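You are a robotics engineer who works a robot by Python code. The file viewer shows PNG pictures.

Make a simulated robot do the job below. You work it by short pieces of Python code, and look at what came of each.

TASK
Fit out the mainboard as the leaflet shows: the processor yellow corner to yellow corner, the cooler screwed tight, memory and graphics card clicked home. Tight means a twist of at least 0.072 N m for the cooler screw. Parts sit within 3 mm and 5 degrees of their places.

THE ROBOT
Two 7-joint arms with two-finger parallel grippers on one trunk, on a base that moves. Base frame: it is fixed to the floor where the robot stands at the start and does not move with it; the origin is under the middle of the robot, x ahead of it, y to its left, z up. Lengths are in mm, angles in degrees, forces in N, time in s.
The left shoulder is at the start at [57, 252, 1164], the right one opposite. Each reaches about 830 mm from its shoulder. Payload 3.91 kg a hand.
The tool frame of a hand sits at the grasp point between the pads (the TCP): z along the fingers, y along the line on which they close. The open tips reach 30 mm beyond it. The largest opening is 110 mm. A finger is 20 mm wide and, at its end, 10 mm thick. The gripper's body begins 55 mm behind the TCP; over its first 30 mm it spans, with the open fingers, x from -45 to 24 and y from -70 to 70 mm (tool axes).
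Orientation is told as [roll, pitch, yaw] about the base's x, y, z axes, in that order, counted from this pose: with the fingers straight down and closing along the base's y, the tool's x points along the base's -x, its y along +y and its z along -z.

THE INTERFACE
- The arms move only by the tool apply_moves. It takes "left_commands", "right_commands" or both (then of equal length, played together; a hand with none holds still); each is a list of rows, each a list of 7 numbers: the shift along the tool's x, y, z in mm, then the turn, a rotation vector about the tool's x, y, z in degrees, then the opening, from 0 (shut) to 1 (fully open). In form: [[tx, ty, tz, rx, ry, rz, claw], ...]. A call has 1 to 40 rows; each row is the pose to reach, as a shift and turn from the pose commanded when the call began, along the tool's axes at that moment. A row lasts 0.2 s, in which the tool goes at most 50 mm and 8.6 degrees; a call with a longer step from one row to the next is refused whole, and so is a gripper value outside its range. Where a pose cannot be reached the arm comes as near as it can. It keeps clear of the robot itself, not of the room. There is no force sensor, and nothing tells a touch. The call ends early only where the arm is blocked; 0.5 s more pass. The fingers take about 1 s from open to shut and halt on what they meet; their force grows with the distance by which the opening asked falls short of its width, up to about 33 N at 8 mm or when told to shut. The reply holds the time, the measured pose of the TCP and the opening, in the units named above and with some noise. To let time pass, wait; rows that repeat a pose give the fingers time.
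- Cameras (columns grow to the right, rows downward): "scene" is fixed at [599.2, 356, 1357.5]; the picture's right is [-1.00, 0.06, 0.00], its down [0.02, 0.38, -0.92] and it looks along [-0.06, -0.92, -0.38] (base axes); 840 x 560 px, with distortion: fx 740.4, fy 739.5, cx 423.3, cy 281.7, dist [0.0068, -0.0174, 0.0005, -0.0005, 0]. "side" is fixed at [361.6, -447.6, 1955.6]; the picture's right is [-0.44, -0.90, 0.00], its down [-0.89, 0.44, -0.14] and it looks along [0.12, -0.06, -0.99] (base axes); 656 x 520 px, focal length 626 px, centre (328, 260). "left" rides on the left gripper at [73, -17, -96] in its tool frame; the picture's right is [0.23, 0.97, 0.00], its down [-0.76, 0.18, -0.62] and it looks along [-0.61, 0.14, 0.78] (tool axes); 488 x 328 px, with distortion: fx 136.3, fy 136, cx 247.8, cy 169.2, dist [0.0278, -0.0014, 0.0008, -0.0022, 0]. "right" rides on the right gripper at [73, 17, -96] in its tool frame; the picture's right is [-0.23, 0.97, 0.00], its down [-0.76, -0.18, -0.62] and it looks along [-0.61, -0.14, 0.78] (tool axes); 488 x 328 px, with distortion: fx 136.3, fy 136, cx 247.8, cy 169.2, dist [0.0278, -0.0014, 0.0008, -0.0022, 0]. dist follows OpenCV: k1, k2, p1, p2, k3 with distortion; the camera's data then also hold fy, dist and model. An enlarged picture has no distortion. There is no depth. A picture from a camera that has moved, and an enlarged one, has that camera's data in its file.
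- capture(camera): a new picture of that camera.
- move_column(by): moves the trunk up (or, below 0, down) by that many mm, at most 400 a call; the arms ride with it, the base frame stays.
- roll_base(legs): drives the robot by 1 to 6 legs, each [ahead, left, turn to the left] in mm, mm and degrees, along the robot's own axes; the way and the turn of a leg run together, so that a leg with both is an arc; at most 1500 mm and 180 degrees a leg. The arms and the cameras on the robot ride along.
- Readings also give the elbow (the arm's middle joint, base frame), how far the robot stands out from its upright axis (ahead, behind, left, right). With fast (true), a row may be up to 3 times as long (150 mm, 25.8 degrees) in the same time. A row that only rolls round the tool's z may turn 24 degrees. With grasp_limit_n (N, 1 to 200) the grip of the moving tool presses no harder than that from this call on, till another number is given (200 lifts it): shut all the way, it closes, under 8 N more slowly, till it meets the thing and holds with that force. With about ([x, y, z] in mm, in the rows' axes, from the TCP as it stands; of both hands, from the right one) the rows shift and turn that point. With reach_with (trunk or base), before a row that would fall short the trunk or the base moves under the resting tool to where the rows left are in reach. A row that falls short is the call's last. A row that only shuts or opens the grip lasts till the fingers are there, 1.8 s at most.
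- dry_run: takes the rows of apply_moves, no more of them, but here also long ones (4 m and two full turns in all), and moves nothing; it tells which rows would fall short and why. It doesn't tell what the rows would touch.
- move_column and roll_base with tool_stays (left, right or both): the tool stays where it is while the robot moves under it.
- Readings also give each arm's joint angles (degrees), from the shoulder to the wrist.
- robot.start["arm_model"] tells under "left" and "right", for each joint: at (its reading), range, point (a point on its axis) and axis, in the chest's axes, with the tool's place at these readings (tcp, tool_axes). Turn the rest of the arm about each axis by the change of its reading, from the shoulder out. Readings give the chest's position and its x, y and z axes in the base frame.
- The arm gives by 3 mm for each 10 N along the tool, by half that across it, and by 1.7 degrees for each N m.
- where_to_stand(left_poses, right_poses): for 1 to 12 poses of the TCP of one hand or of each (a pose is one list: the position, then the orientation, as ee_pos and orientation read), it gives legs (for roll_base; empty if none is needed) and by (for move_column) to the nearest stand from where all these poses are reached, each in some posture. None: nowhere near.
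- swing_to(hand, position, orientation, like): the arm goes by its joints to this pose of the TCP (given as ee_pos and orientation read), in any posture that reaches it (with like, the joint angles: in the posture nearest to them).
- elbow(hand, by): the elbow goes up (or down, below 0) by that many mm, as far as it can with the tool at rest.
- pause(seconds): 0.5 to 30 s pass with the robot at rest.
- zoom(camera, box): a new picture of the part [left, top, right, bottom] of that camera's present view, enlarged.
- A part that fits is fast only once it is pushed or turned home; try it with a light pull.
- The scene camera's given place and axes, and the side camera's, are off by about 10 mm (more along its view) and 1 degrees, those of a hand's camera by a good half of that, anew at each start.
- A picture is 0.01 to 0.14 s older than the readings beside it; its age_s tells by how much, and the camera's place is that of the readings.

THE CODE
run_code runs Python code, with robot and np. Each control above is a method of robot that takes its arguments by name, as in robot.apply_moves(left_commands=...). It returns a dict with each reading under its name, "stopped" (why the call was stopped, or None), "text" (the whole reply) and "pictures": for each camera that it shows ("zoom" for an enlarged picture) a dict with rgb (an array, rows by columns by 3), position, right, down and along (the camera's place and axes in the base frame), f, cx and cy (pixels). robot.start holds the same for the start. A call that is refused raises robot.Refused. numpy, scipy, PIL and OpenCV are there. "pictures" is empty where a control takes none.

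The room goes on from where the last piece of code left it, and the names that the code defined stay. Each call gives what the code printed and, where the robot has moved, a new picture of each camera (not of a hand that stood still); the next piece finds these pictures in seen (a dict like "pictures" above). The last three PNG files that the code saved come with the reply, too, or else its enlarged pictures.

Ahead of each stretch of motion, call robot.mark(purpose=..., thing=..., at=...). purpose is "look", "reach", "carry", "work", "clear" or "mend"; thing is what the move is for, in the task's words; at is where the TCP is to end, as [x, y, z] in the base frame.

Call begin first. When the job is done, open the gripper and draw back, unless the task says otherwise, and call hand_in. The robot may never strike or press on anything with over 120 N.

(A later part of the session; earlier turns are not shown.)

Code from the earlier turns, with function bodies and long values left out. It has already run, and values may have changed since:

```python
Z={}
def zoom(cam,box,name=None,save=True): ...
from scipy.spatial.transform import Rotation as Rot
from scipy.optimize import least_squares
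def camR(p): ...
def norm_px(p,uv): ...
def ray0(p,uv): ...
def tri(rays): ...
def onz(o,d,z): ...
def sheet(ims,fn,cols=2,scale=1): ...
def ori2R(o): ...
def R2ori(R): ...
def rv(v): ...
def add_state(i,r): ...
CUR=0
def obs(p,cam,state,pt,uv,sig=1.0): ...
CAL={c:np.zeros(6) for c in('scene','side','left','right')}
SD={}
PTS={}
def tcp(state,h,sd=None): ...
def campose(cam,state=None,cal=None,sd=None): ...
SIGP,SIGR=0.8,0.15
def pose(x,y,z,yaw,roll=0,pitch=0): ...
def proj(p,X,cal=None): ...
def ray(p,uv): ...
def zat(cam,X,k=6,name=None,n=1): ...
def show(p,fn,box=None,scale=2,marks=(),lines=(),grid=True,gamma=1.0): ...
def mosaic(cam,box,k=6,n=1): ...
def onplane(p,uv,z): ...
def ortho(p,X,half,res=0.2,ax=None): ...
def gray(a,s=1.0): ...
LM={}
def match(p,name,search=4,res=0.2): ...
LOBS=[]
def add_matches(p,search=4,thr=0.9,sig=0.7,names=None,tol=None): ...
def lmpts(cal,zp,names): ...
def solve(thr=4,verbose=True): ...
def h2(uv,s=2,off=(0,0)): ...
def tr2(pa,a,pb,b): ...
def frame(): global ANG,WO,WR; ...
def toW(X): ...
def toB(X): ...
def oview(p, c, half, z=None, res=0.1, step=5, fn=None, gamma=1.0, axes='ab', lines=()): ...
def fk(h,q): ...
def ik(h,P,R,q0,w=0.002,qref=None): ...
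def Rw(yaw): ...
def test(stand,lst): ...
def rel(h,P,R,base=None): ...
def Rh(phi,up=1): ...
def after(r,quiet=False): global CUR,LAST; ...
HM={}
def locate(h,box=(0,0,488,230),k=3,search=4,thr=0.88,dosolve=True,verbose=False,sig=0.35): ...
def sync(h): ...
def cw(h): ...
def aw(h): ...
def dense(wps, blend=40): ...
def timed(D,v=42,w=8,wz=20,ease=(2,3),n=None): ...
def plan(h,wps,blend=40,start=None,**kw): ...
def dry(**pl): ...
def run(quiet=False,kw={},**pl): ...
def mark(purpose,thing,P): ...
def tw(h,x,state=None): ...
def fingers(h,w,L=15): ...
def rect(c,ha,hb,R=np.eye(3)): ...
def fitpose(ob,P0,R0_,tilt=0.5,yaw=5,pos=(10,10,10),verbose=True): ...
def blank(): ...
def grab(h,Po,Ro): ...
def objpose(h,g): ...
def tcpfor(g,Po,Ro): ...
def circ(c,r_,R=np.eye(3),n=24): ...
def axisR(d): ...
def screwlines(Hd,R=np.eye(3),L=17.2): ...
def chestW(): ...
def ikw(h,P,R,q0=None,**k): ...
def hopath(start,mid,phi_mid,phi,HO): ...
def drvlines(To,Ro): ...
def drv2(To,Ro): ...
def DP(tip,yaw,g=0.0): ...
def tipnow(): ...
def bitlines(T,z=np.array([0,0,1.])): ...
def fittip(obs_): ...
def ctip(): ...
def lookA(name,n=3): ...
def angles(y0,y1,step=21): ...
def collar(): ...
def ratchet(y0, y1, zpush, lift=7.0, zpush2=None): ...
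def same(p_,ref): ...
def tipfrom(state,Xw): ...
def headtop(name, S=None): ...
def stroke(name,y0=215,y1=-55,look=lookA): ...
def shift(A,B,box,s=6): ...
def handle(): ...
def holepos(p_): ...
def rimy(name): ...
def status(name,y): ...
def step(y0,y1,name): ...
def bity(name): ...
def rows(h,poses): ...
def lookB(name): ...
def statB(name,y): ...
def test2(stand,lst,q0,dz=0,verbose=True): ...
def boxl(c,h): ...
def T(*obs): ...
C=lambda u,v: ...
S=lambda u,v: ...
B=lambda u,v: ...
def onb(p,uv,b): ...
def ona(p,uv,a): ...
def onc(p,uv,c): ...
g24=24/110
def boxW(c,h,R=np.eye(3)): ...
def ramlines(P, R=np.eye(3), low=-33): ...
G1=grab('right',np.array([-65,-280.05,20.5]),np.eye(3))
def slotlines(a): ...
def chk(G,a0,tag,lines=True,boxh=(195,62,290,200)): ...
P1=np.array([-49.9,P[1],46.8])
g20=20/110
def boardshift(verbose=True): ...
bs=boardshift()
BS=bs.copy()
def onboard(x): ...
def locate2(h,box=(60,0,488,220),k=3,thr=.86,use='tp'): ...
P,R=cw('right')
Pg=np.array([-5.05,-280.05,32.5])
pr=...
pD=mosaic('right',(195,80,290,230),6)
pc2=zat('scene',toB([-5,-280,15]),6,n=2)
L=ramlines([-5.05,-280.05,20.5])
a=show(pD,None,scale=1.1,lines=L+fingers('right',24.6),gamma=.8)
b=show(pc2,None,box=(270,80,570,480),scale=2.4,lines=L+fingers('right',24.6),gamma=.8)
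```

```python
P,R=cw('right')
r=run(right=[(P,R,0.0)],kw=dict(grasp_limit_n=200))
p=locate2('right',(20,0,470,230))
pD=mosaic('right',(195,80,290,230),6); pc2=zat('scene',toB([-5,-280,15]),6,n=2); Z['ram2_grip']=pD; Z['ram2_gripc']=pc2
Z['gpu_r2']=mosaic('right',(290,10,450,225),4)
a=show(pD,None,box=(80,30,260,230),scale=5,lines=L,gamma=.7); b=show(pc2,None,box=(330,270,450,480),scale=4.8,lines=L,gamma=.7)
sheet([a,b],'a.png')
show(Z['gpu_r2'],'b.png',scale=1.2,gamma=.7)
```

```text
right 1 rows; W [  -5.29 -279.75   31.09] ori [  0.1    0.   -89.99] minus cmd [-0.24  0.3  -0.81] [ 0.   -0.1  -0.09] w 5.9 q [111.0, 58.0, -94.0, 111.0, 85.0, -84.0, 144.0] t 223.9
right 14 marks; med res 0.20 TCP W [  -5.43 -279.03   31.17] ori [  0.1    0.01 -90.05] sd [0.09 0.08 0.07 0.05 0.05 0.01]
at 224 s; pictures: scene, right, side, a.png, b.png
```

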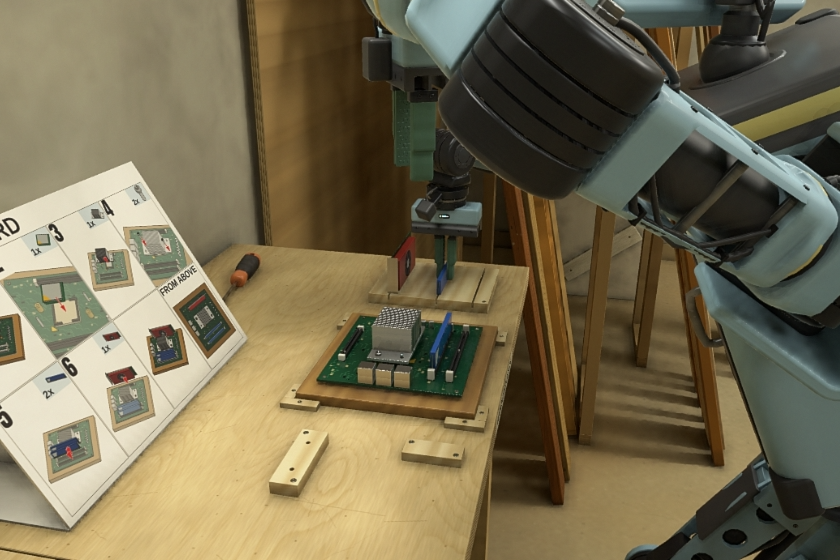

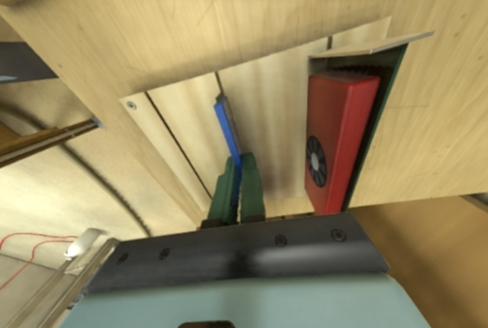

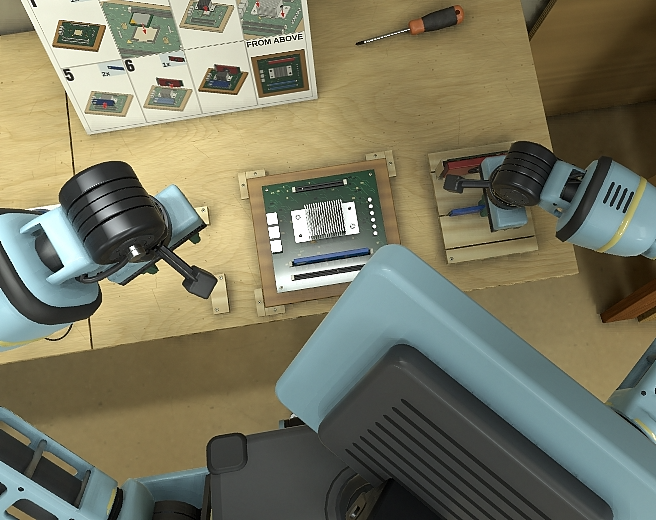

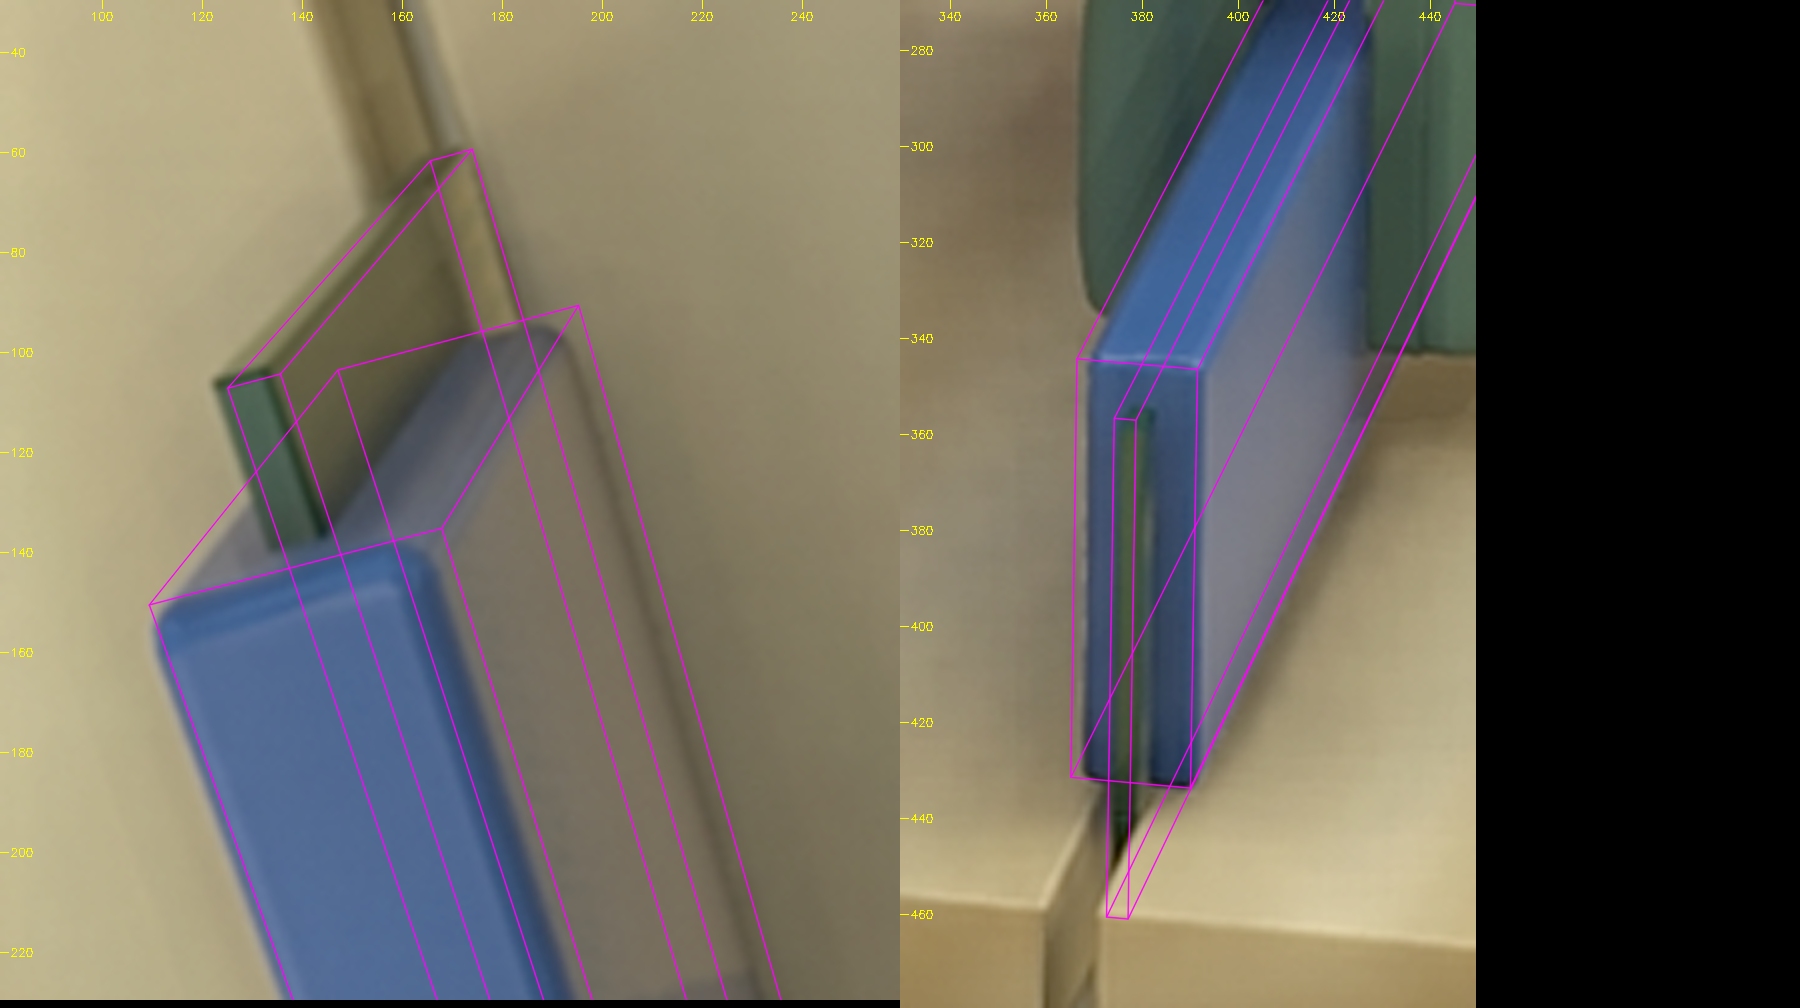

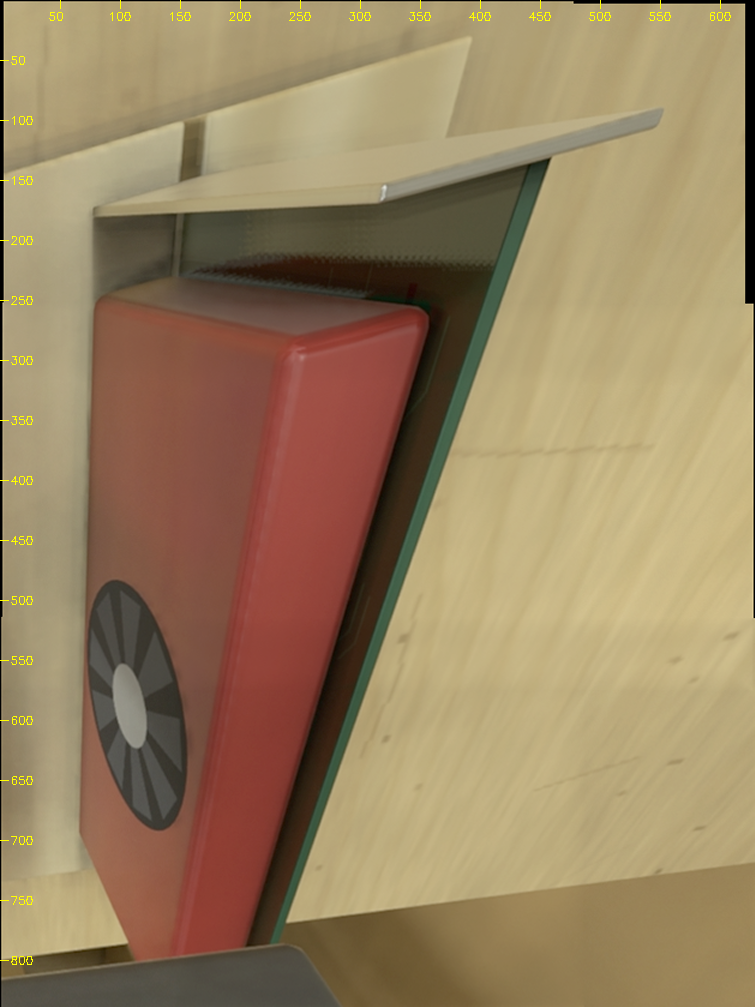

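```python
G2=grab('right',np.array([-5.3,-280.05,20.5]),rv([0,0,180])); print(G2[0],G1[0])
G2=(np.array([G2[0][0],0.18,G2[0][2]]),G2[1])
print(np.degrees(Rot.from_matrix(G2[1]@G1[1].T).as_rotvec()))
Rb=rv([0,0,np.degrees(BS[2])])
Pt,Rt=tcpfor(G2,onboard([-74,0,51.]),Rb); print(Pt,R2ori(Rt))
P,R=cw('right')
Rc_=Rw(R2ori(Rt)[2]+0.03)
mark('carry','memory',Pt+[0,0,-16])
pr=plan('right',[(P+[0,0,86],R,0),((-42,-140,122),Rw(0),0),(np.r_[Pt[:2],112],Rc_,0),(Pt+[-0.2,-0.3,0],Rc_,0)],blend=22,v=36,wz=8.4,ease=(3,4)); print(len(pr))
for x in pr: print(np.round(x[0],1),np.round(R2ori(x[1]),1))
dry(right=pr)
```

```text
[-1.02  0.11 10.67] [ 0.51  0.18 12.9 ]
[ 0.05 -0.16 -0.18]
[-74.19  -1.75  61.67] [ 0.1   0.01 90.07]
29
[  -5.  -280.    40.6] [  0.    0.  -89.9]
[  -5.  -280.    57.9] [  0.    0.  -89.9]
[  -5.  -280.    83.9] [  0.    0.  -89.9]
[  -6.3 -275.5  115.8] [  0.   0. -87.]
[  -9.6 -262.9  118.4] [  0.    0.  -78.9]
[ -12.9 -250.3  118.8] [  0.    0.  -70.8]
[ -16.2 -237.7  119.1] [  0.    0.  -62.7]
[ -19.6 -225.1  119.5] [  0.    0.  -54.6]
[ -22.9 -212.5  119.9] [  0.    0.  -46.5]
[ -26.2 -199.9  120.2] [  0.    0.  -38.4]
[ -29.5 -187.3  120.6] [  0.    0.  -30.3]
[ -32.9 -174.7  121. ] [  0.    0.  -22.3]
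[ -36.2 -162.1  121.4] [  0.    0.  -14.2]
[ -39.5 -149.5  121.7] [ 0.   0.  -6.1]
[ -42.7 -136.9  121.7] [0. 0. 2.]
[ -45.6 -124.5  120.9] [ 0.   0.  10.1]
[ -48.5 -112.1  120. ] [ 0.   0.  18.2]
[-51.4 -99.7 119.1] [ 0.   0.  26.3]
[-54.3 -87.3 118.2] [ 0.   0.  34.4]
[-57.2 -74.8 117.3] [ 0.   0.  42.5]
[-60.1 -62.4 116.4] [ 0.   0.  50.6]
[-63.  -50.  115.5] [ 0.   0.  58.6]
[-65.8 -37.6 114.6] [ 0.   0.  66.7]
[-68.7 -25.2 113.7] [ 0.   0.  74.8]
[-71.6 -12.8 112.8] [ 0.   0.  82.9]
[-73.9  -3.1 103.2] [ 0.   0.  89.3]
[-74.3  -1.9  82.5] [ 0.   0.  90.1]
[-74.4  -2.   68.6] [ 0.   0.  90.1]
[-74.4  -2.   61.7] [ 0.   0.  90.1]
dry: every row is in reach
at 224 s; pictures: scene, side
```

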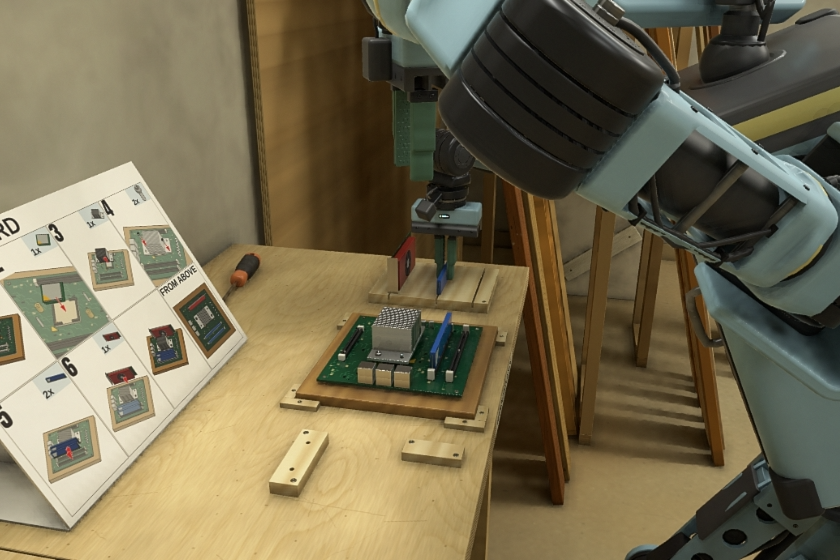

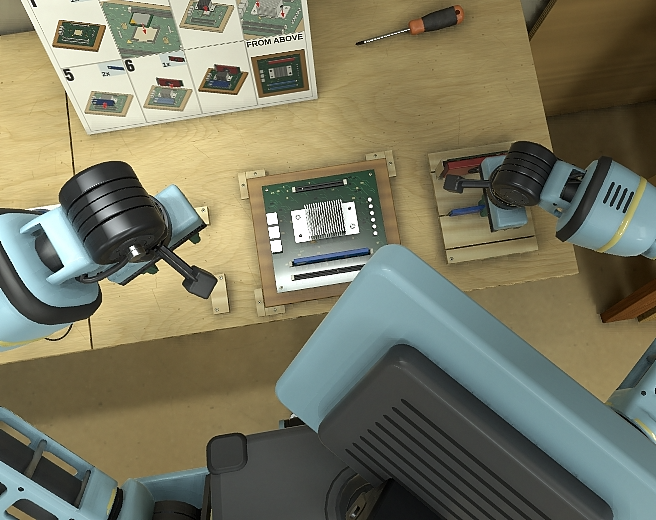

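```python
r=run(right=pr)
def toboard(x): return rv([0,0,-np.degrees(BS[2])])@(np.array(x,float)-[BS[0],BS[1],0])
def chk(G,a0,tag,boxh=(195,62,290,200),model=None,cpt=(66,15)):
    p=locate2('right')
    Po,Ro=objpose('right',G); print('obj on board',toboard(Po),np.degrees(Rot.from_matrix(Ro).as_rotvec())-[0,0,np.degrees(BS[2])],' cmd-actual',cw('right')[0]-aw('right')[0])
    L=(model or ramlines)(Po,Ro)
    pD=mosaic('right',boxh,6); pc2=zat('scene',toB([a0-5,0,25]),6,n=3); Z[tag]=pD; Z[tag+'c']=pc2
    u,v=proj(pc2,toB([a0,*cpt]))
    bx=(u-70,max(0,min(v+60,560)-250),u+90,min(v+60,560))
    a=show(pD,None,box=(60,0,360,400),scale=2.5,lines=L,gamma=.8); b=show(pc2,None,box=bx,scale=4,lines=L,gamma=.7)
    sheet([a,b],'a.png')
    a=show(pD,None,box=(60,0,360,400),scale=2.5,gamma=.7); b=show(pc2,None,box=bx,scale=4,gamma=.6)
    sheet([a,b],'b.png')
bs=boardshift()
chk(G2,-74,'r2a')
```

```text
right 29 rows; W [-75.43  -2.93  61.49] ori [-0.2  -0.3  89.91] minus cmd [-1.03 -0.88 -0.18] [ 0.3  -0.2  -0.19] w 5.9 q [111.0, 17.0, -91.0, 110.0, 86.0, -89.0, 4.0] t 230.2
29 marks; shift [-0.4  -0.58] turn 0.11774339724837017 rms 0.0531359264103987
right 16 marks; med res 0.22 TCP W [-75.52  -2.63  61.75] ori [-0.14 -0.28 89.97] sd [0.11 0.1  0.21 0.06 0.04 0.03]
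obj on board [-75.28  -0.83  51.08] [ 0.28 -0.24 -0.09]  cmd-actual [ 1.13  0.58 -0.08]
at 230 s; pictures: scene, right, side, a.png, b.png
```

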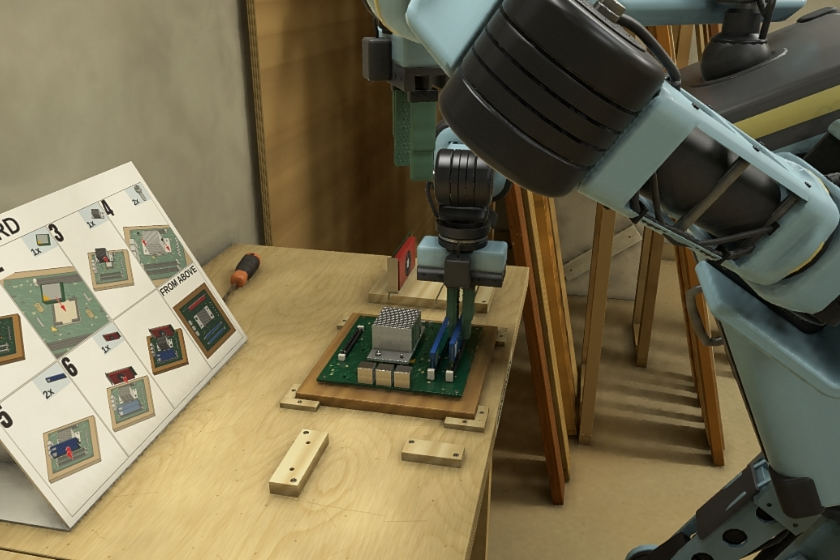

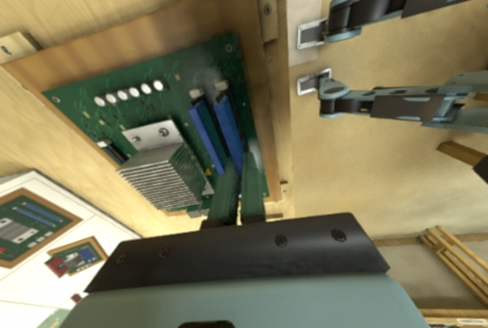

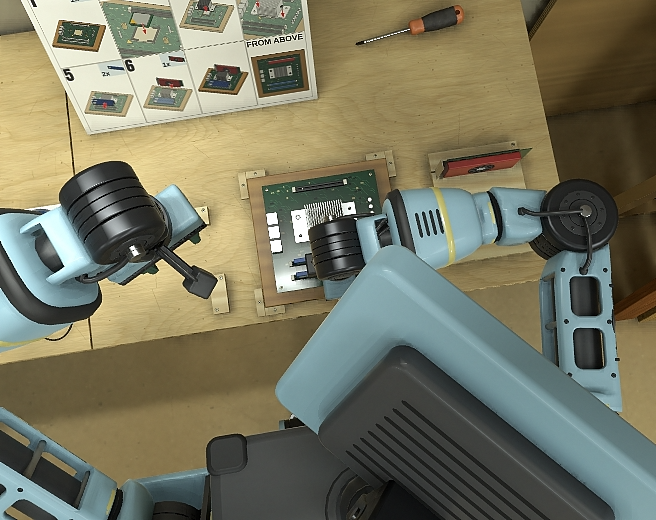

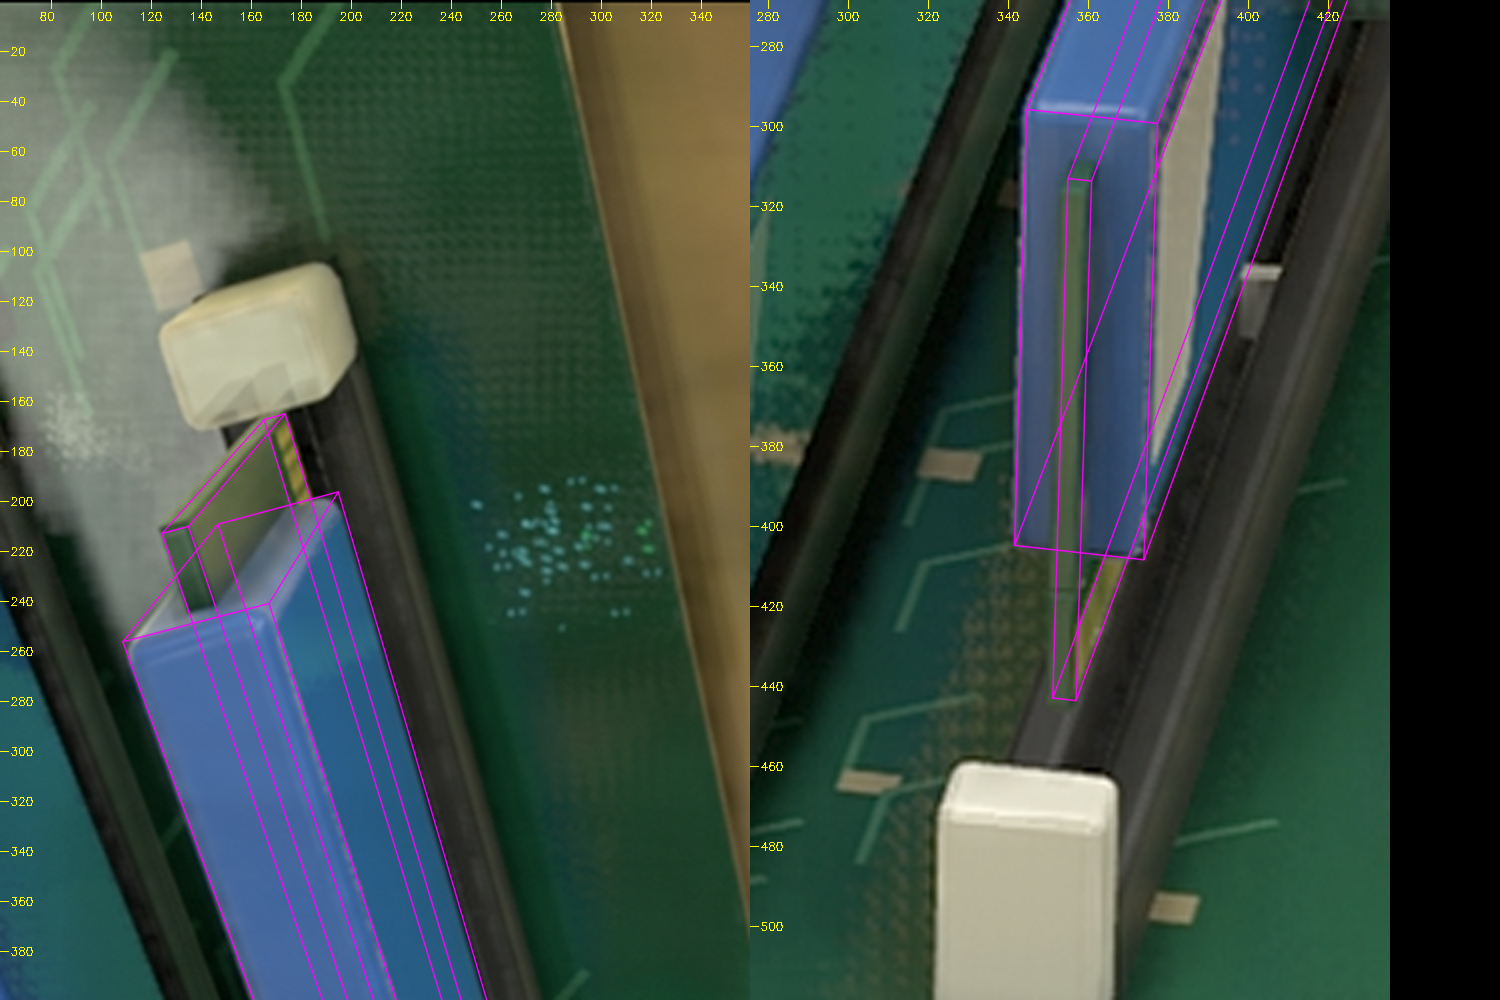

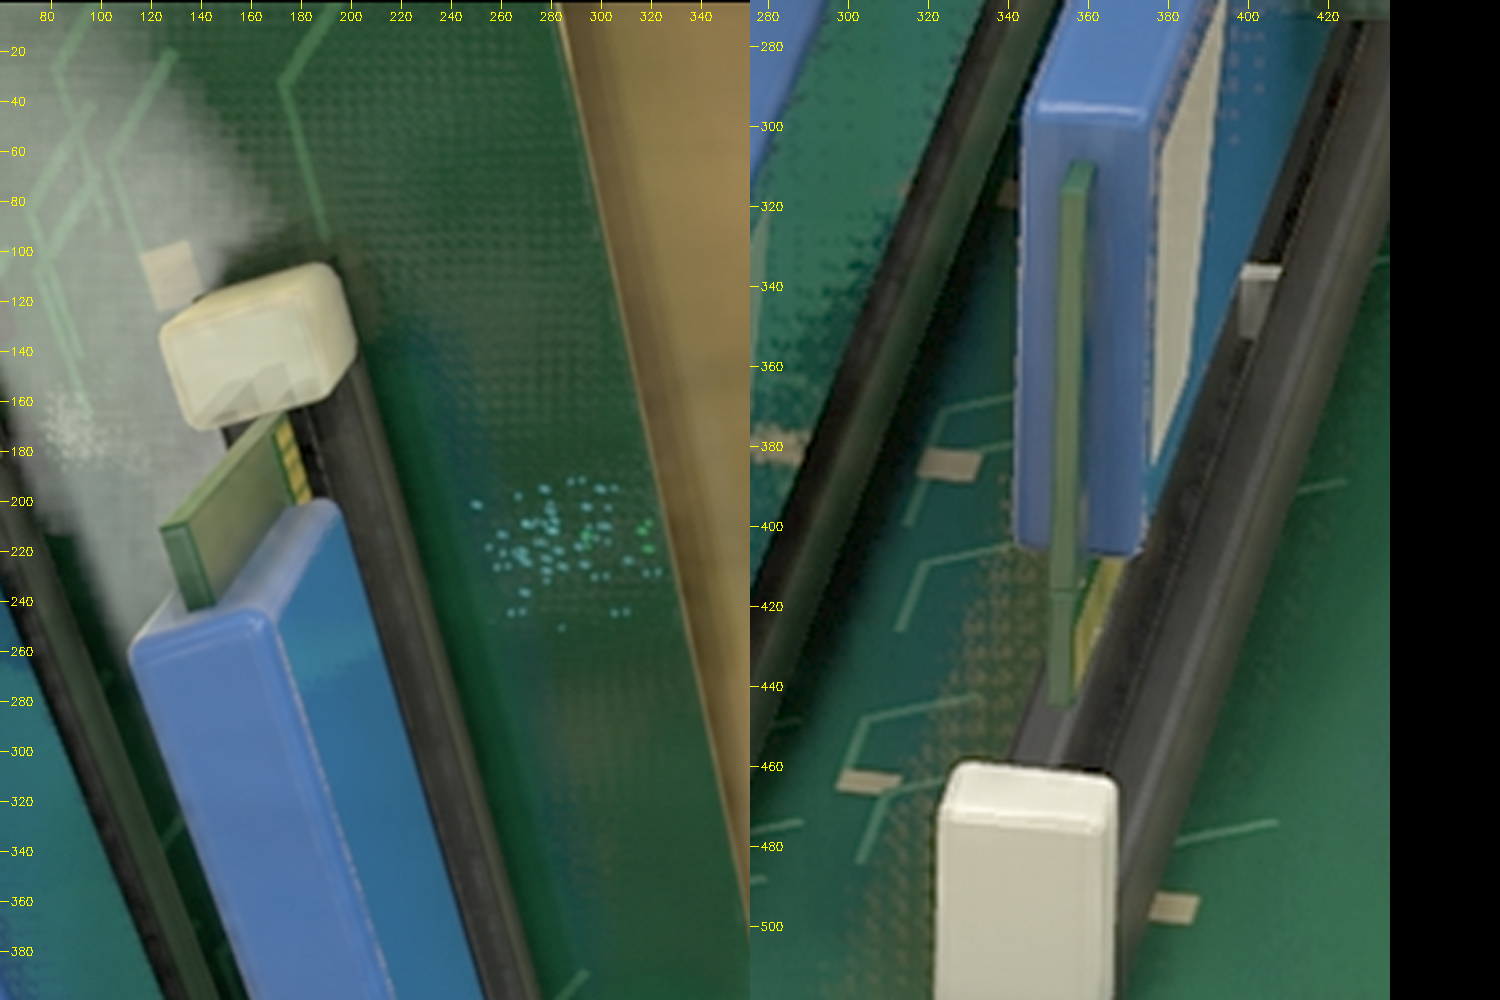

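```python
P,R=cw('right')
P1=P+[0.8,0.6,-1.3]; R1=rv([-0.15,0.1,0.05])@R
mark('carry','memory',P1)
r=run(right=[(P1,R1,0),(P1,R1,0)])
chk(G2,-74,'r2b')
```

```text
right 2 rows; W [-74.31  -2.16  58.69] ori [ 0.2   0.3  89.91] minus cmd [-0.71 -0.71 -1.68] [-0.15  0.1  -0.24] w 5.9 q [111.0, 16.0, -91.0, 109.0, 86.0, -90.0, 3.0] t 230.8
right 16 marks; med res 0.28 TCP W [-74.5   -2.03  59.96] ori [ 0.25  0.35 89.99] sd [0.11 0.11 0.22 0.06 0.04 0.03]
obj on board [-74.33  -0.35  49.28] [-0.34  0.14 -0.08]  cmd-actual [0.91 0.58 0.41]
at 231 s; pictures: scene, side, a.png, b.png
```

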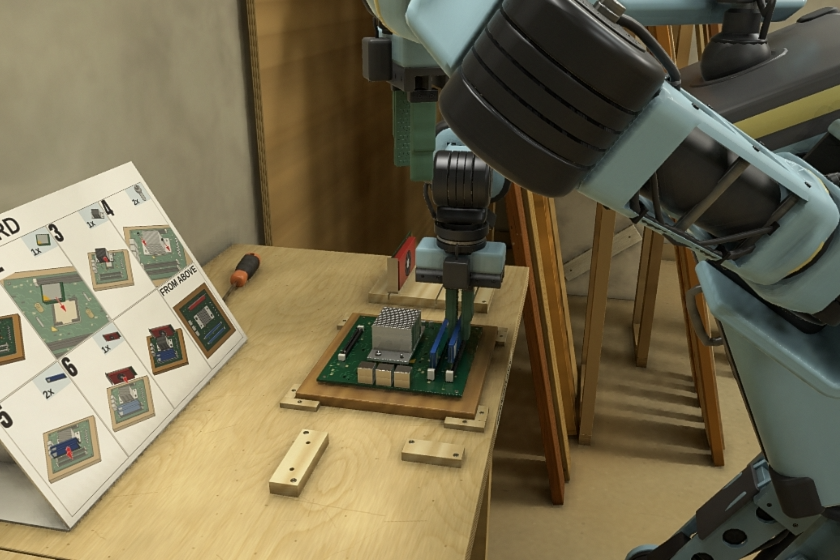

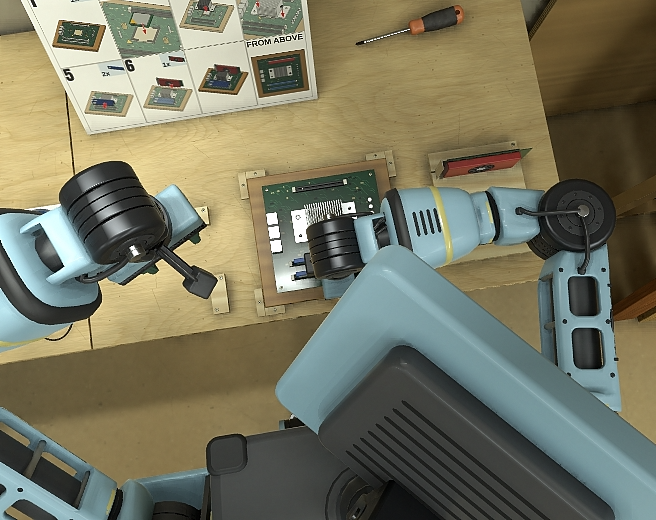

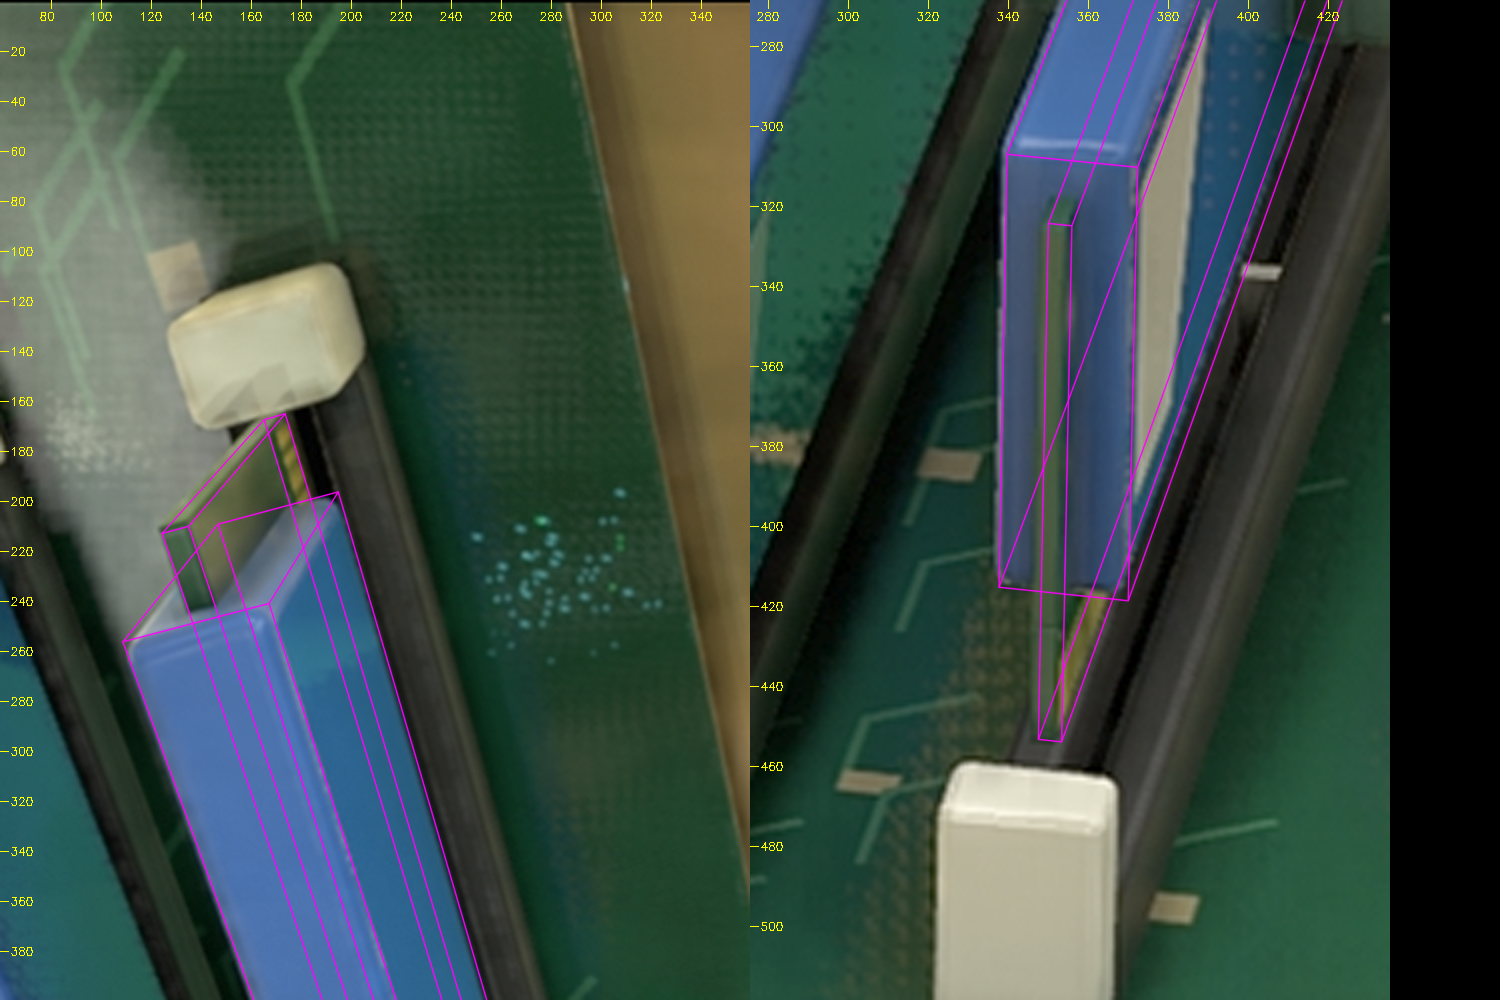

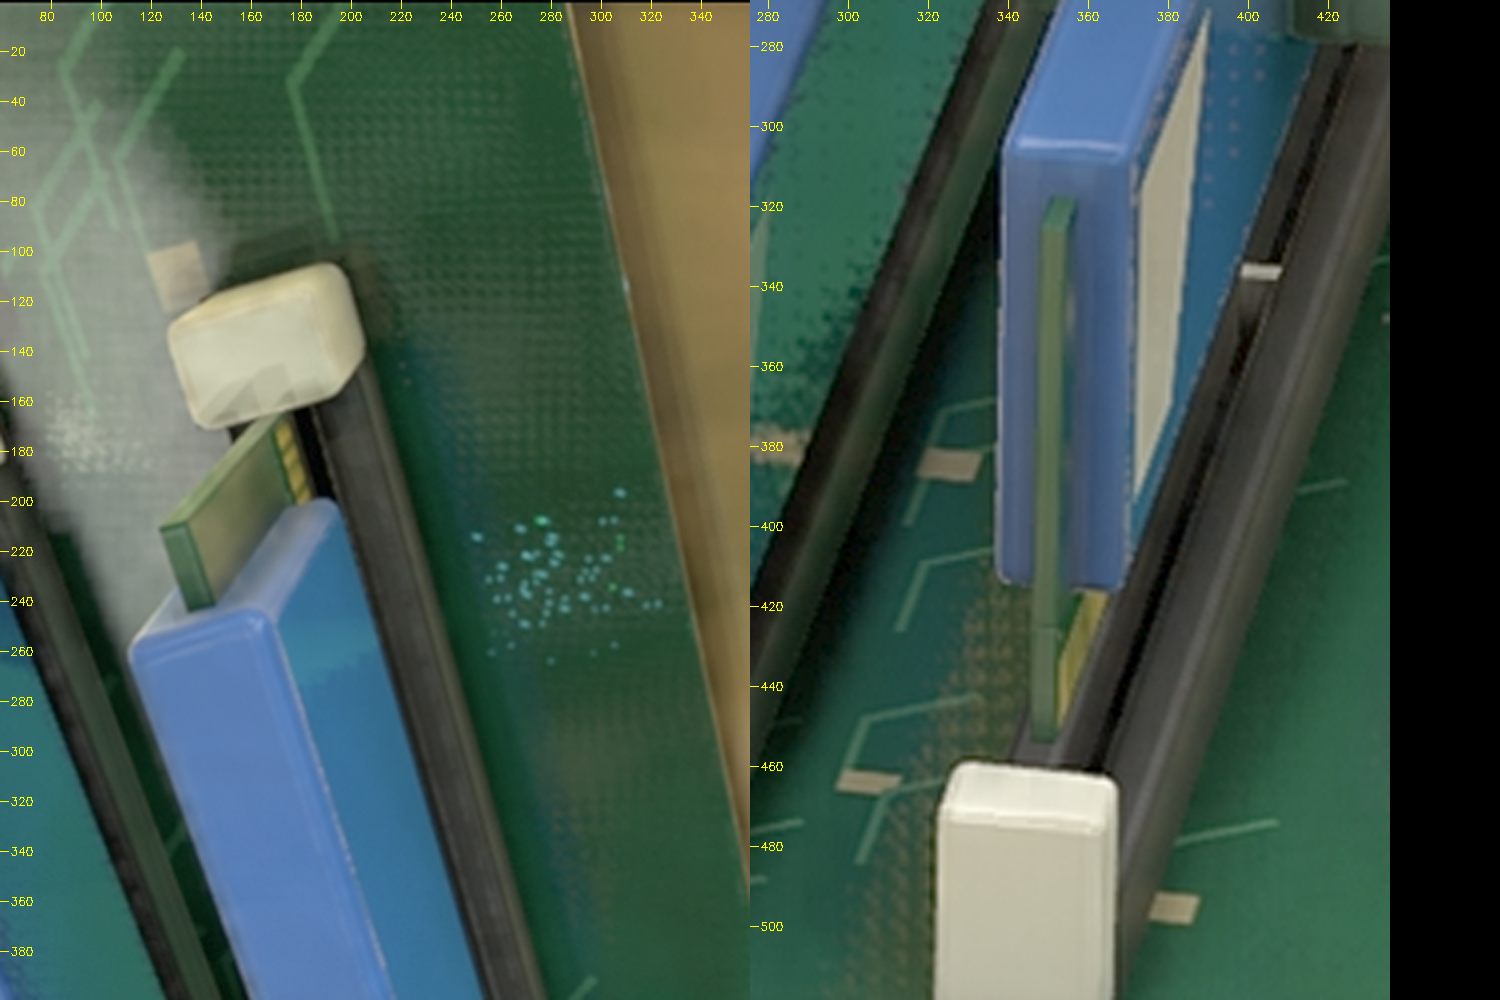

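```python
P,R=cw('right')
d=np.array([0.25,0.4,0]); R1=rv([0.12,0,0.05])@R
P1=P+d+[0.05,0,-8]
mark('carry','memory',P1)
r=run(right=[(P+d+[0,0,-0.2],R1,0),(P+d+[0,0,-2],R1,0),(P+d+[0,0,-5],R1,0),(P1,R1,0)])
chk(G2,-74,'r2c')
```

```text
right 4 rows; W [-73.4   -0.72  54.69] ori [ 0.    0.2  90.41] minus cmd [-0.1   0.33  2.32] [-0.17 -0.1   0.21] w 5.9 q [111.0, 16.0, -91.0, 109.0, 86.0, -89.0, 3.0] t 231.8
right 18 marks; med res 0.33 TCP W [-74.07  -1.61  54.81] ori [ 0.13  0.13 90.35] sd [0.1  0.09 0.21 0.06 0.04 0.02]
obj on board [-73.88   0.11  44.14] [-0.13  0.02  0.28]  cmd-actual [ 0.77  0.56 -2.44]
at 232 s; pictures: scene, right, side, a.png, b.png
```

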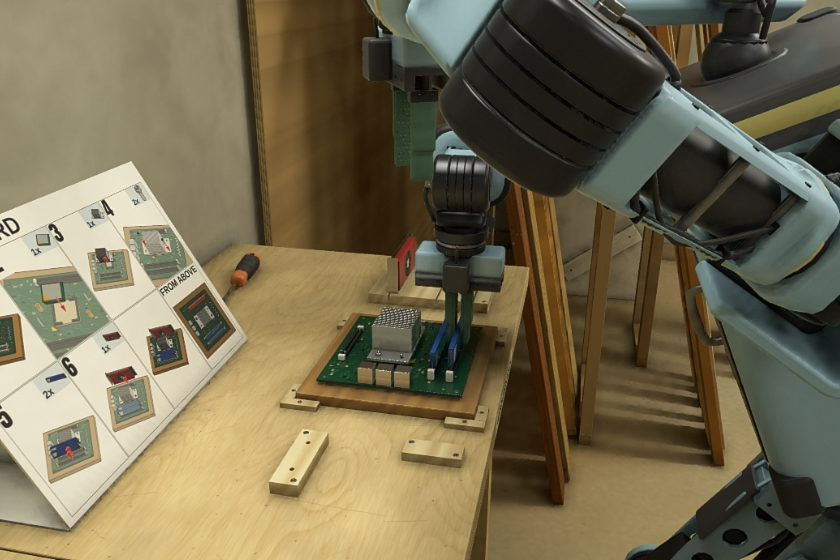

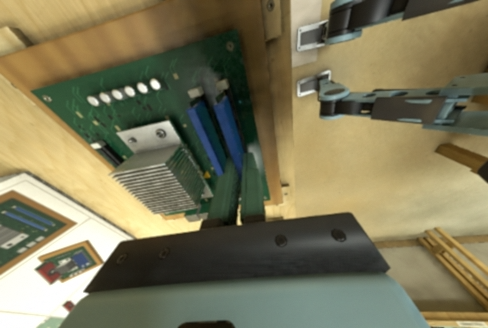

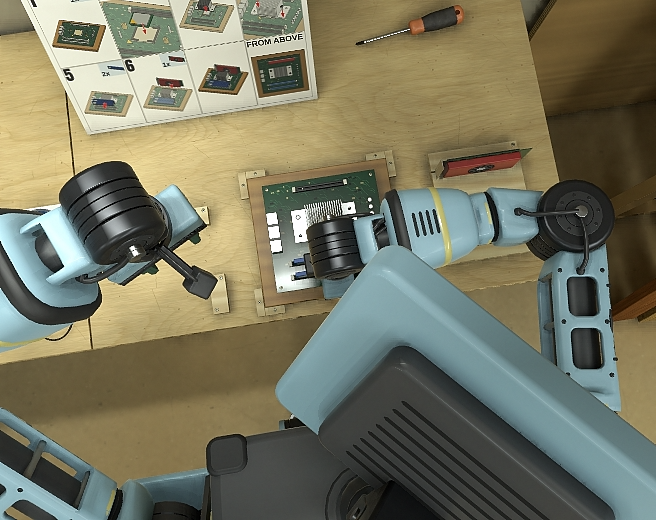

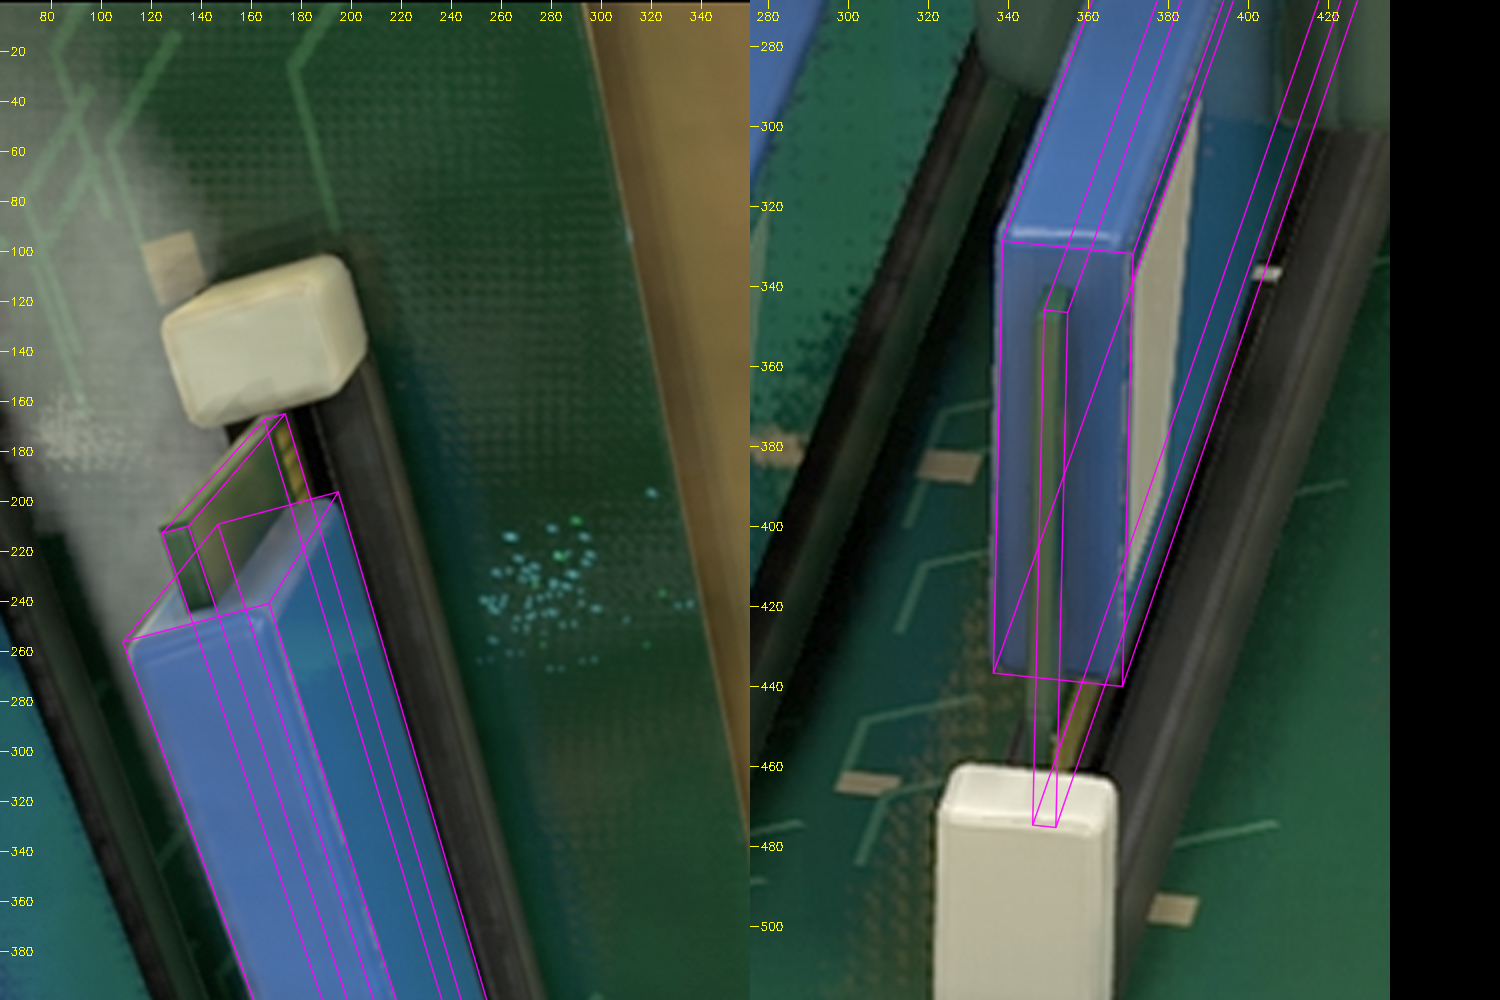

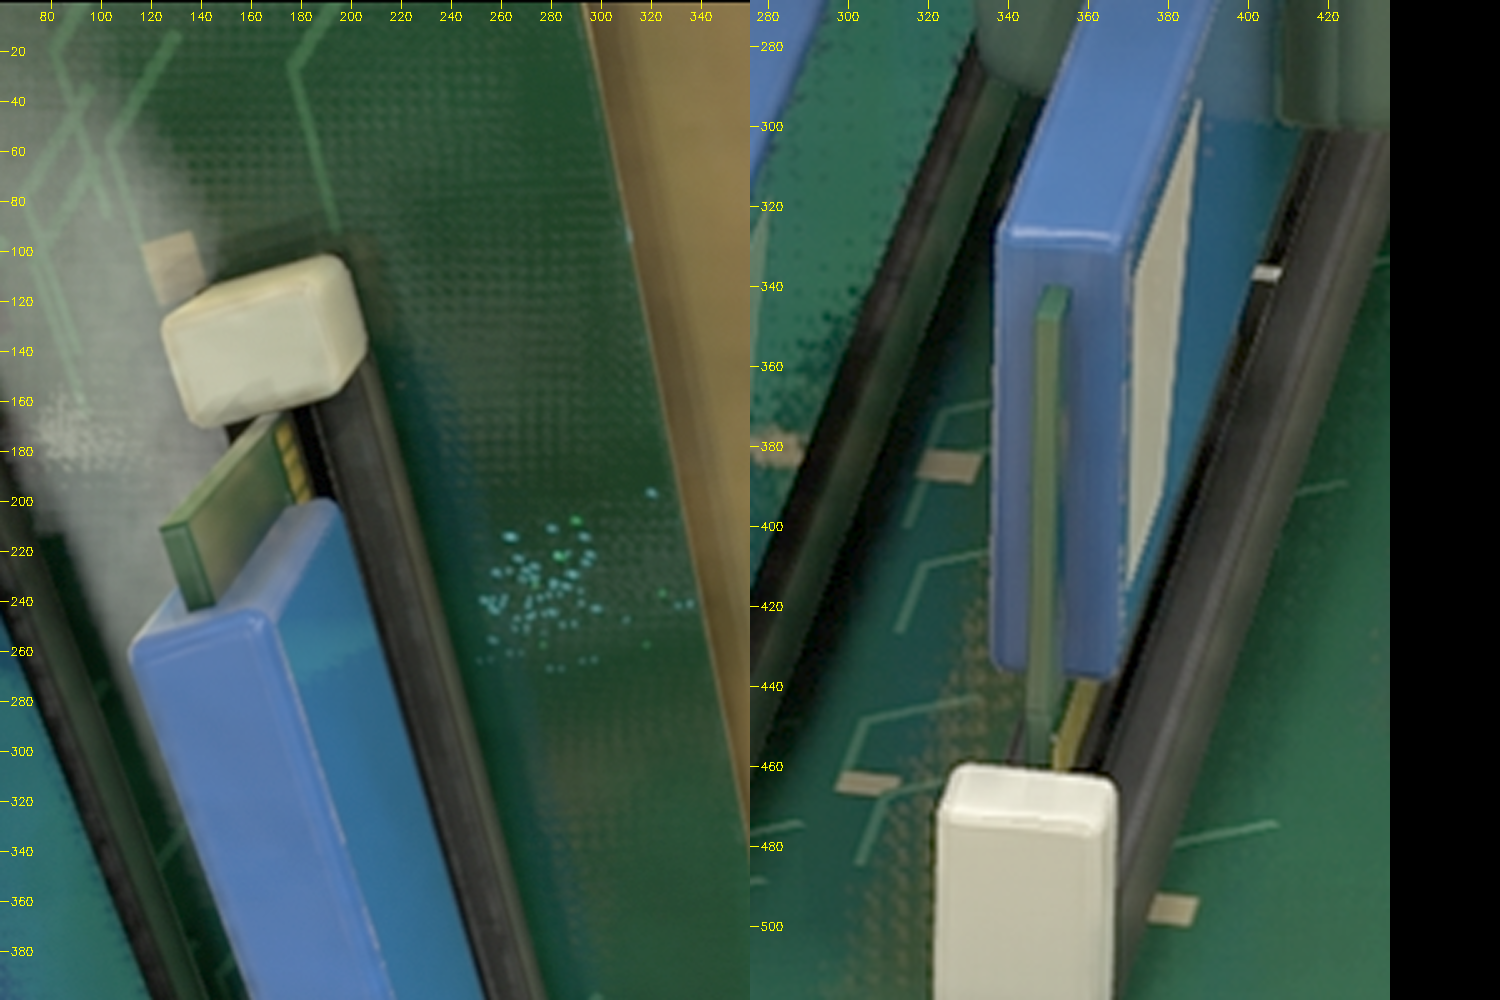

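```python
P,R=cw('right')
R1=rv([0,0,-0.15])@R
mark('work','memory',[P[0],P[1],45.8])
r=run(right=[(np.array([P[0]+da,P[1],c]),R1,0) for da,c in ((-0.05,50.5),(-0.05,48),(0.05,45),(0.15,42),(0.2,40))])
if aw('right')[0][2]<48.9:
    r=run(right=[(np.array([P[0]+0.2,P[1],c]),R1,0) for c in (37,34,34)])
chk(G2,-74,'r2d')
```

```text
right 5 rows; W [-73.39  -0.4   46.69] ori [ 0.    0.   90.01] minus cmd [-0.3   0.65  6.69] [ 0.03 -0.1  -0.04] w 5.9 q [110.0, 16.0, -92.0, 109.0, 85.0, -88.0, 3.0] t 233.1
right 3 rows; W [-73.27  -0.47  46.59] ori [ 0.    0.   90.11] minus cmd [-0.17  0.58 12.59] [ 0.03 -0.1   0.06] w 5.9 q [110.0, 16.0, -92.0, 109.0, 85.0, -88.0, 2.0] t 233.7
right 12 marks; med res 0.39 TCP W [-73.95  -1.64  45.96] ori [ 0.06  0.01 90.23] sd [0.13 0.11 0.23 0.09 0.04 0.03]
obj on board [-73.75   0.11  35.29] [ 0.   -0.04  0.16]  cmd-actual [  0.85   0.59 -11.96]
at 234 s; pictures: scene, right, side, a.png, b.png
```

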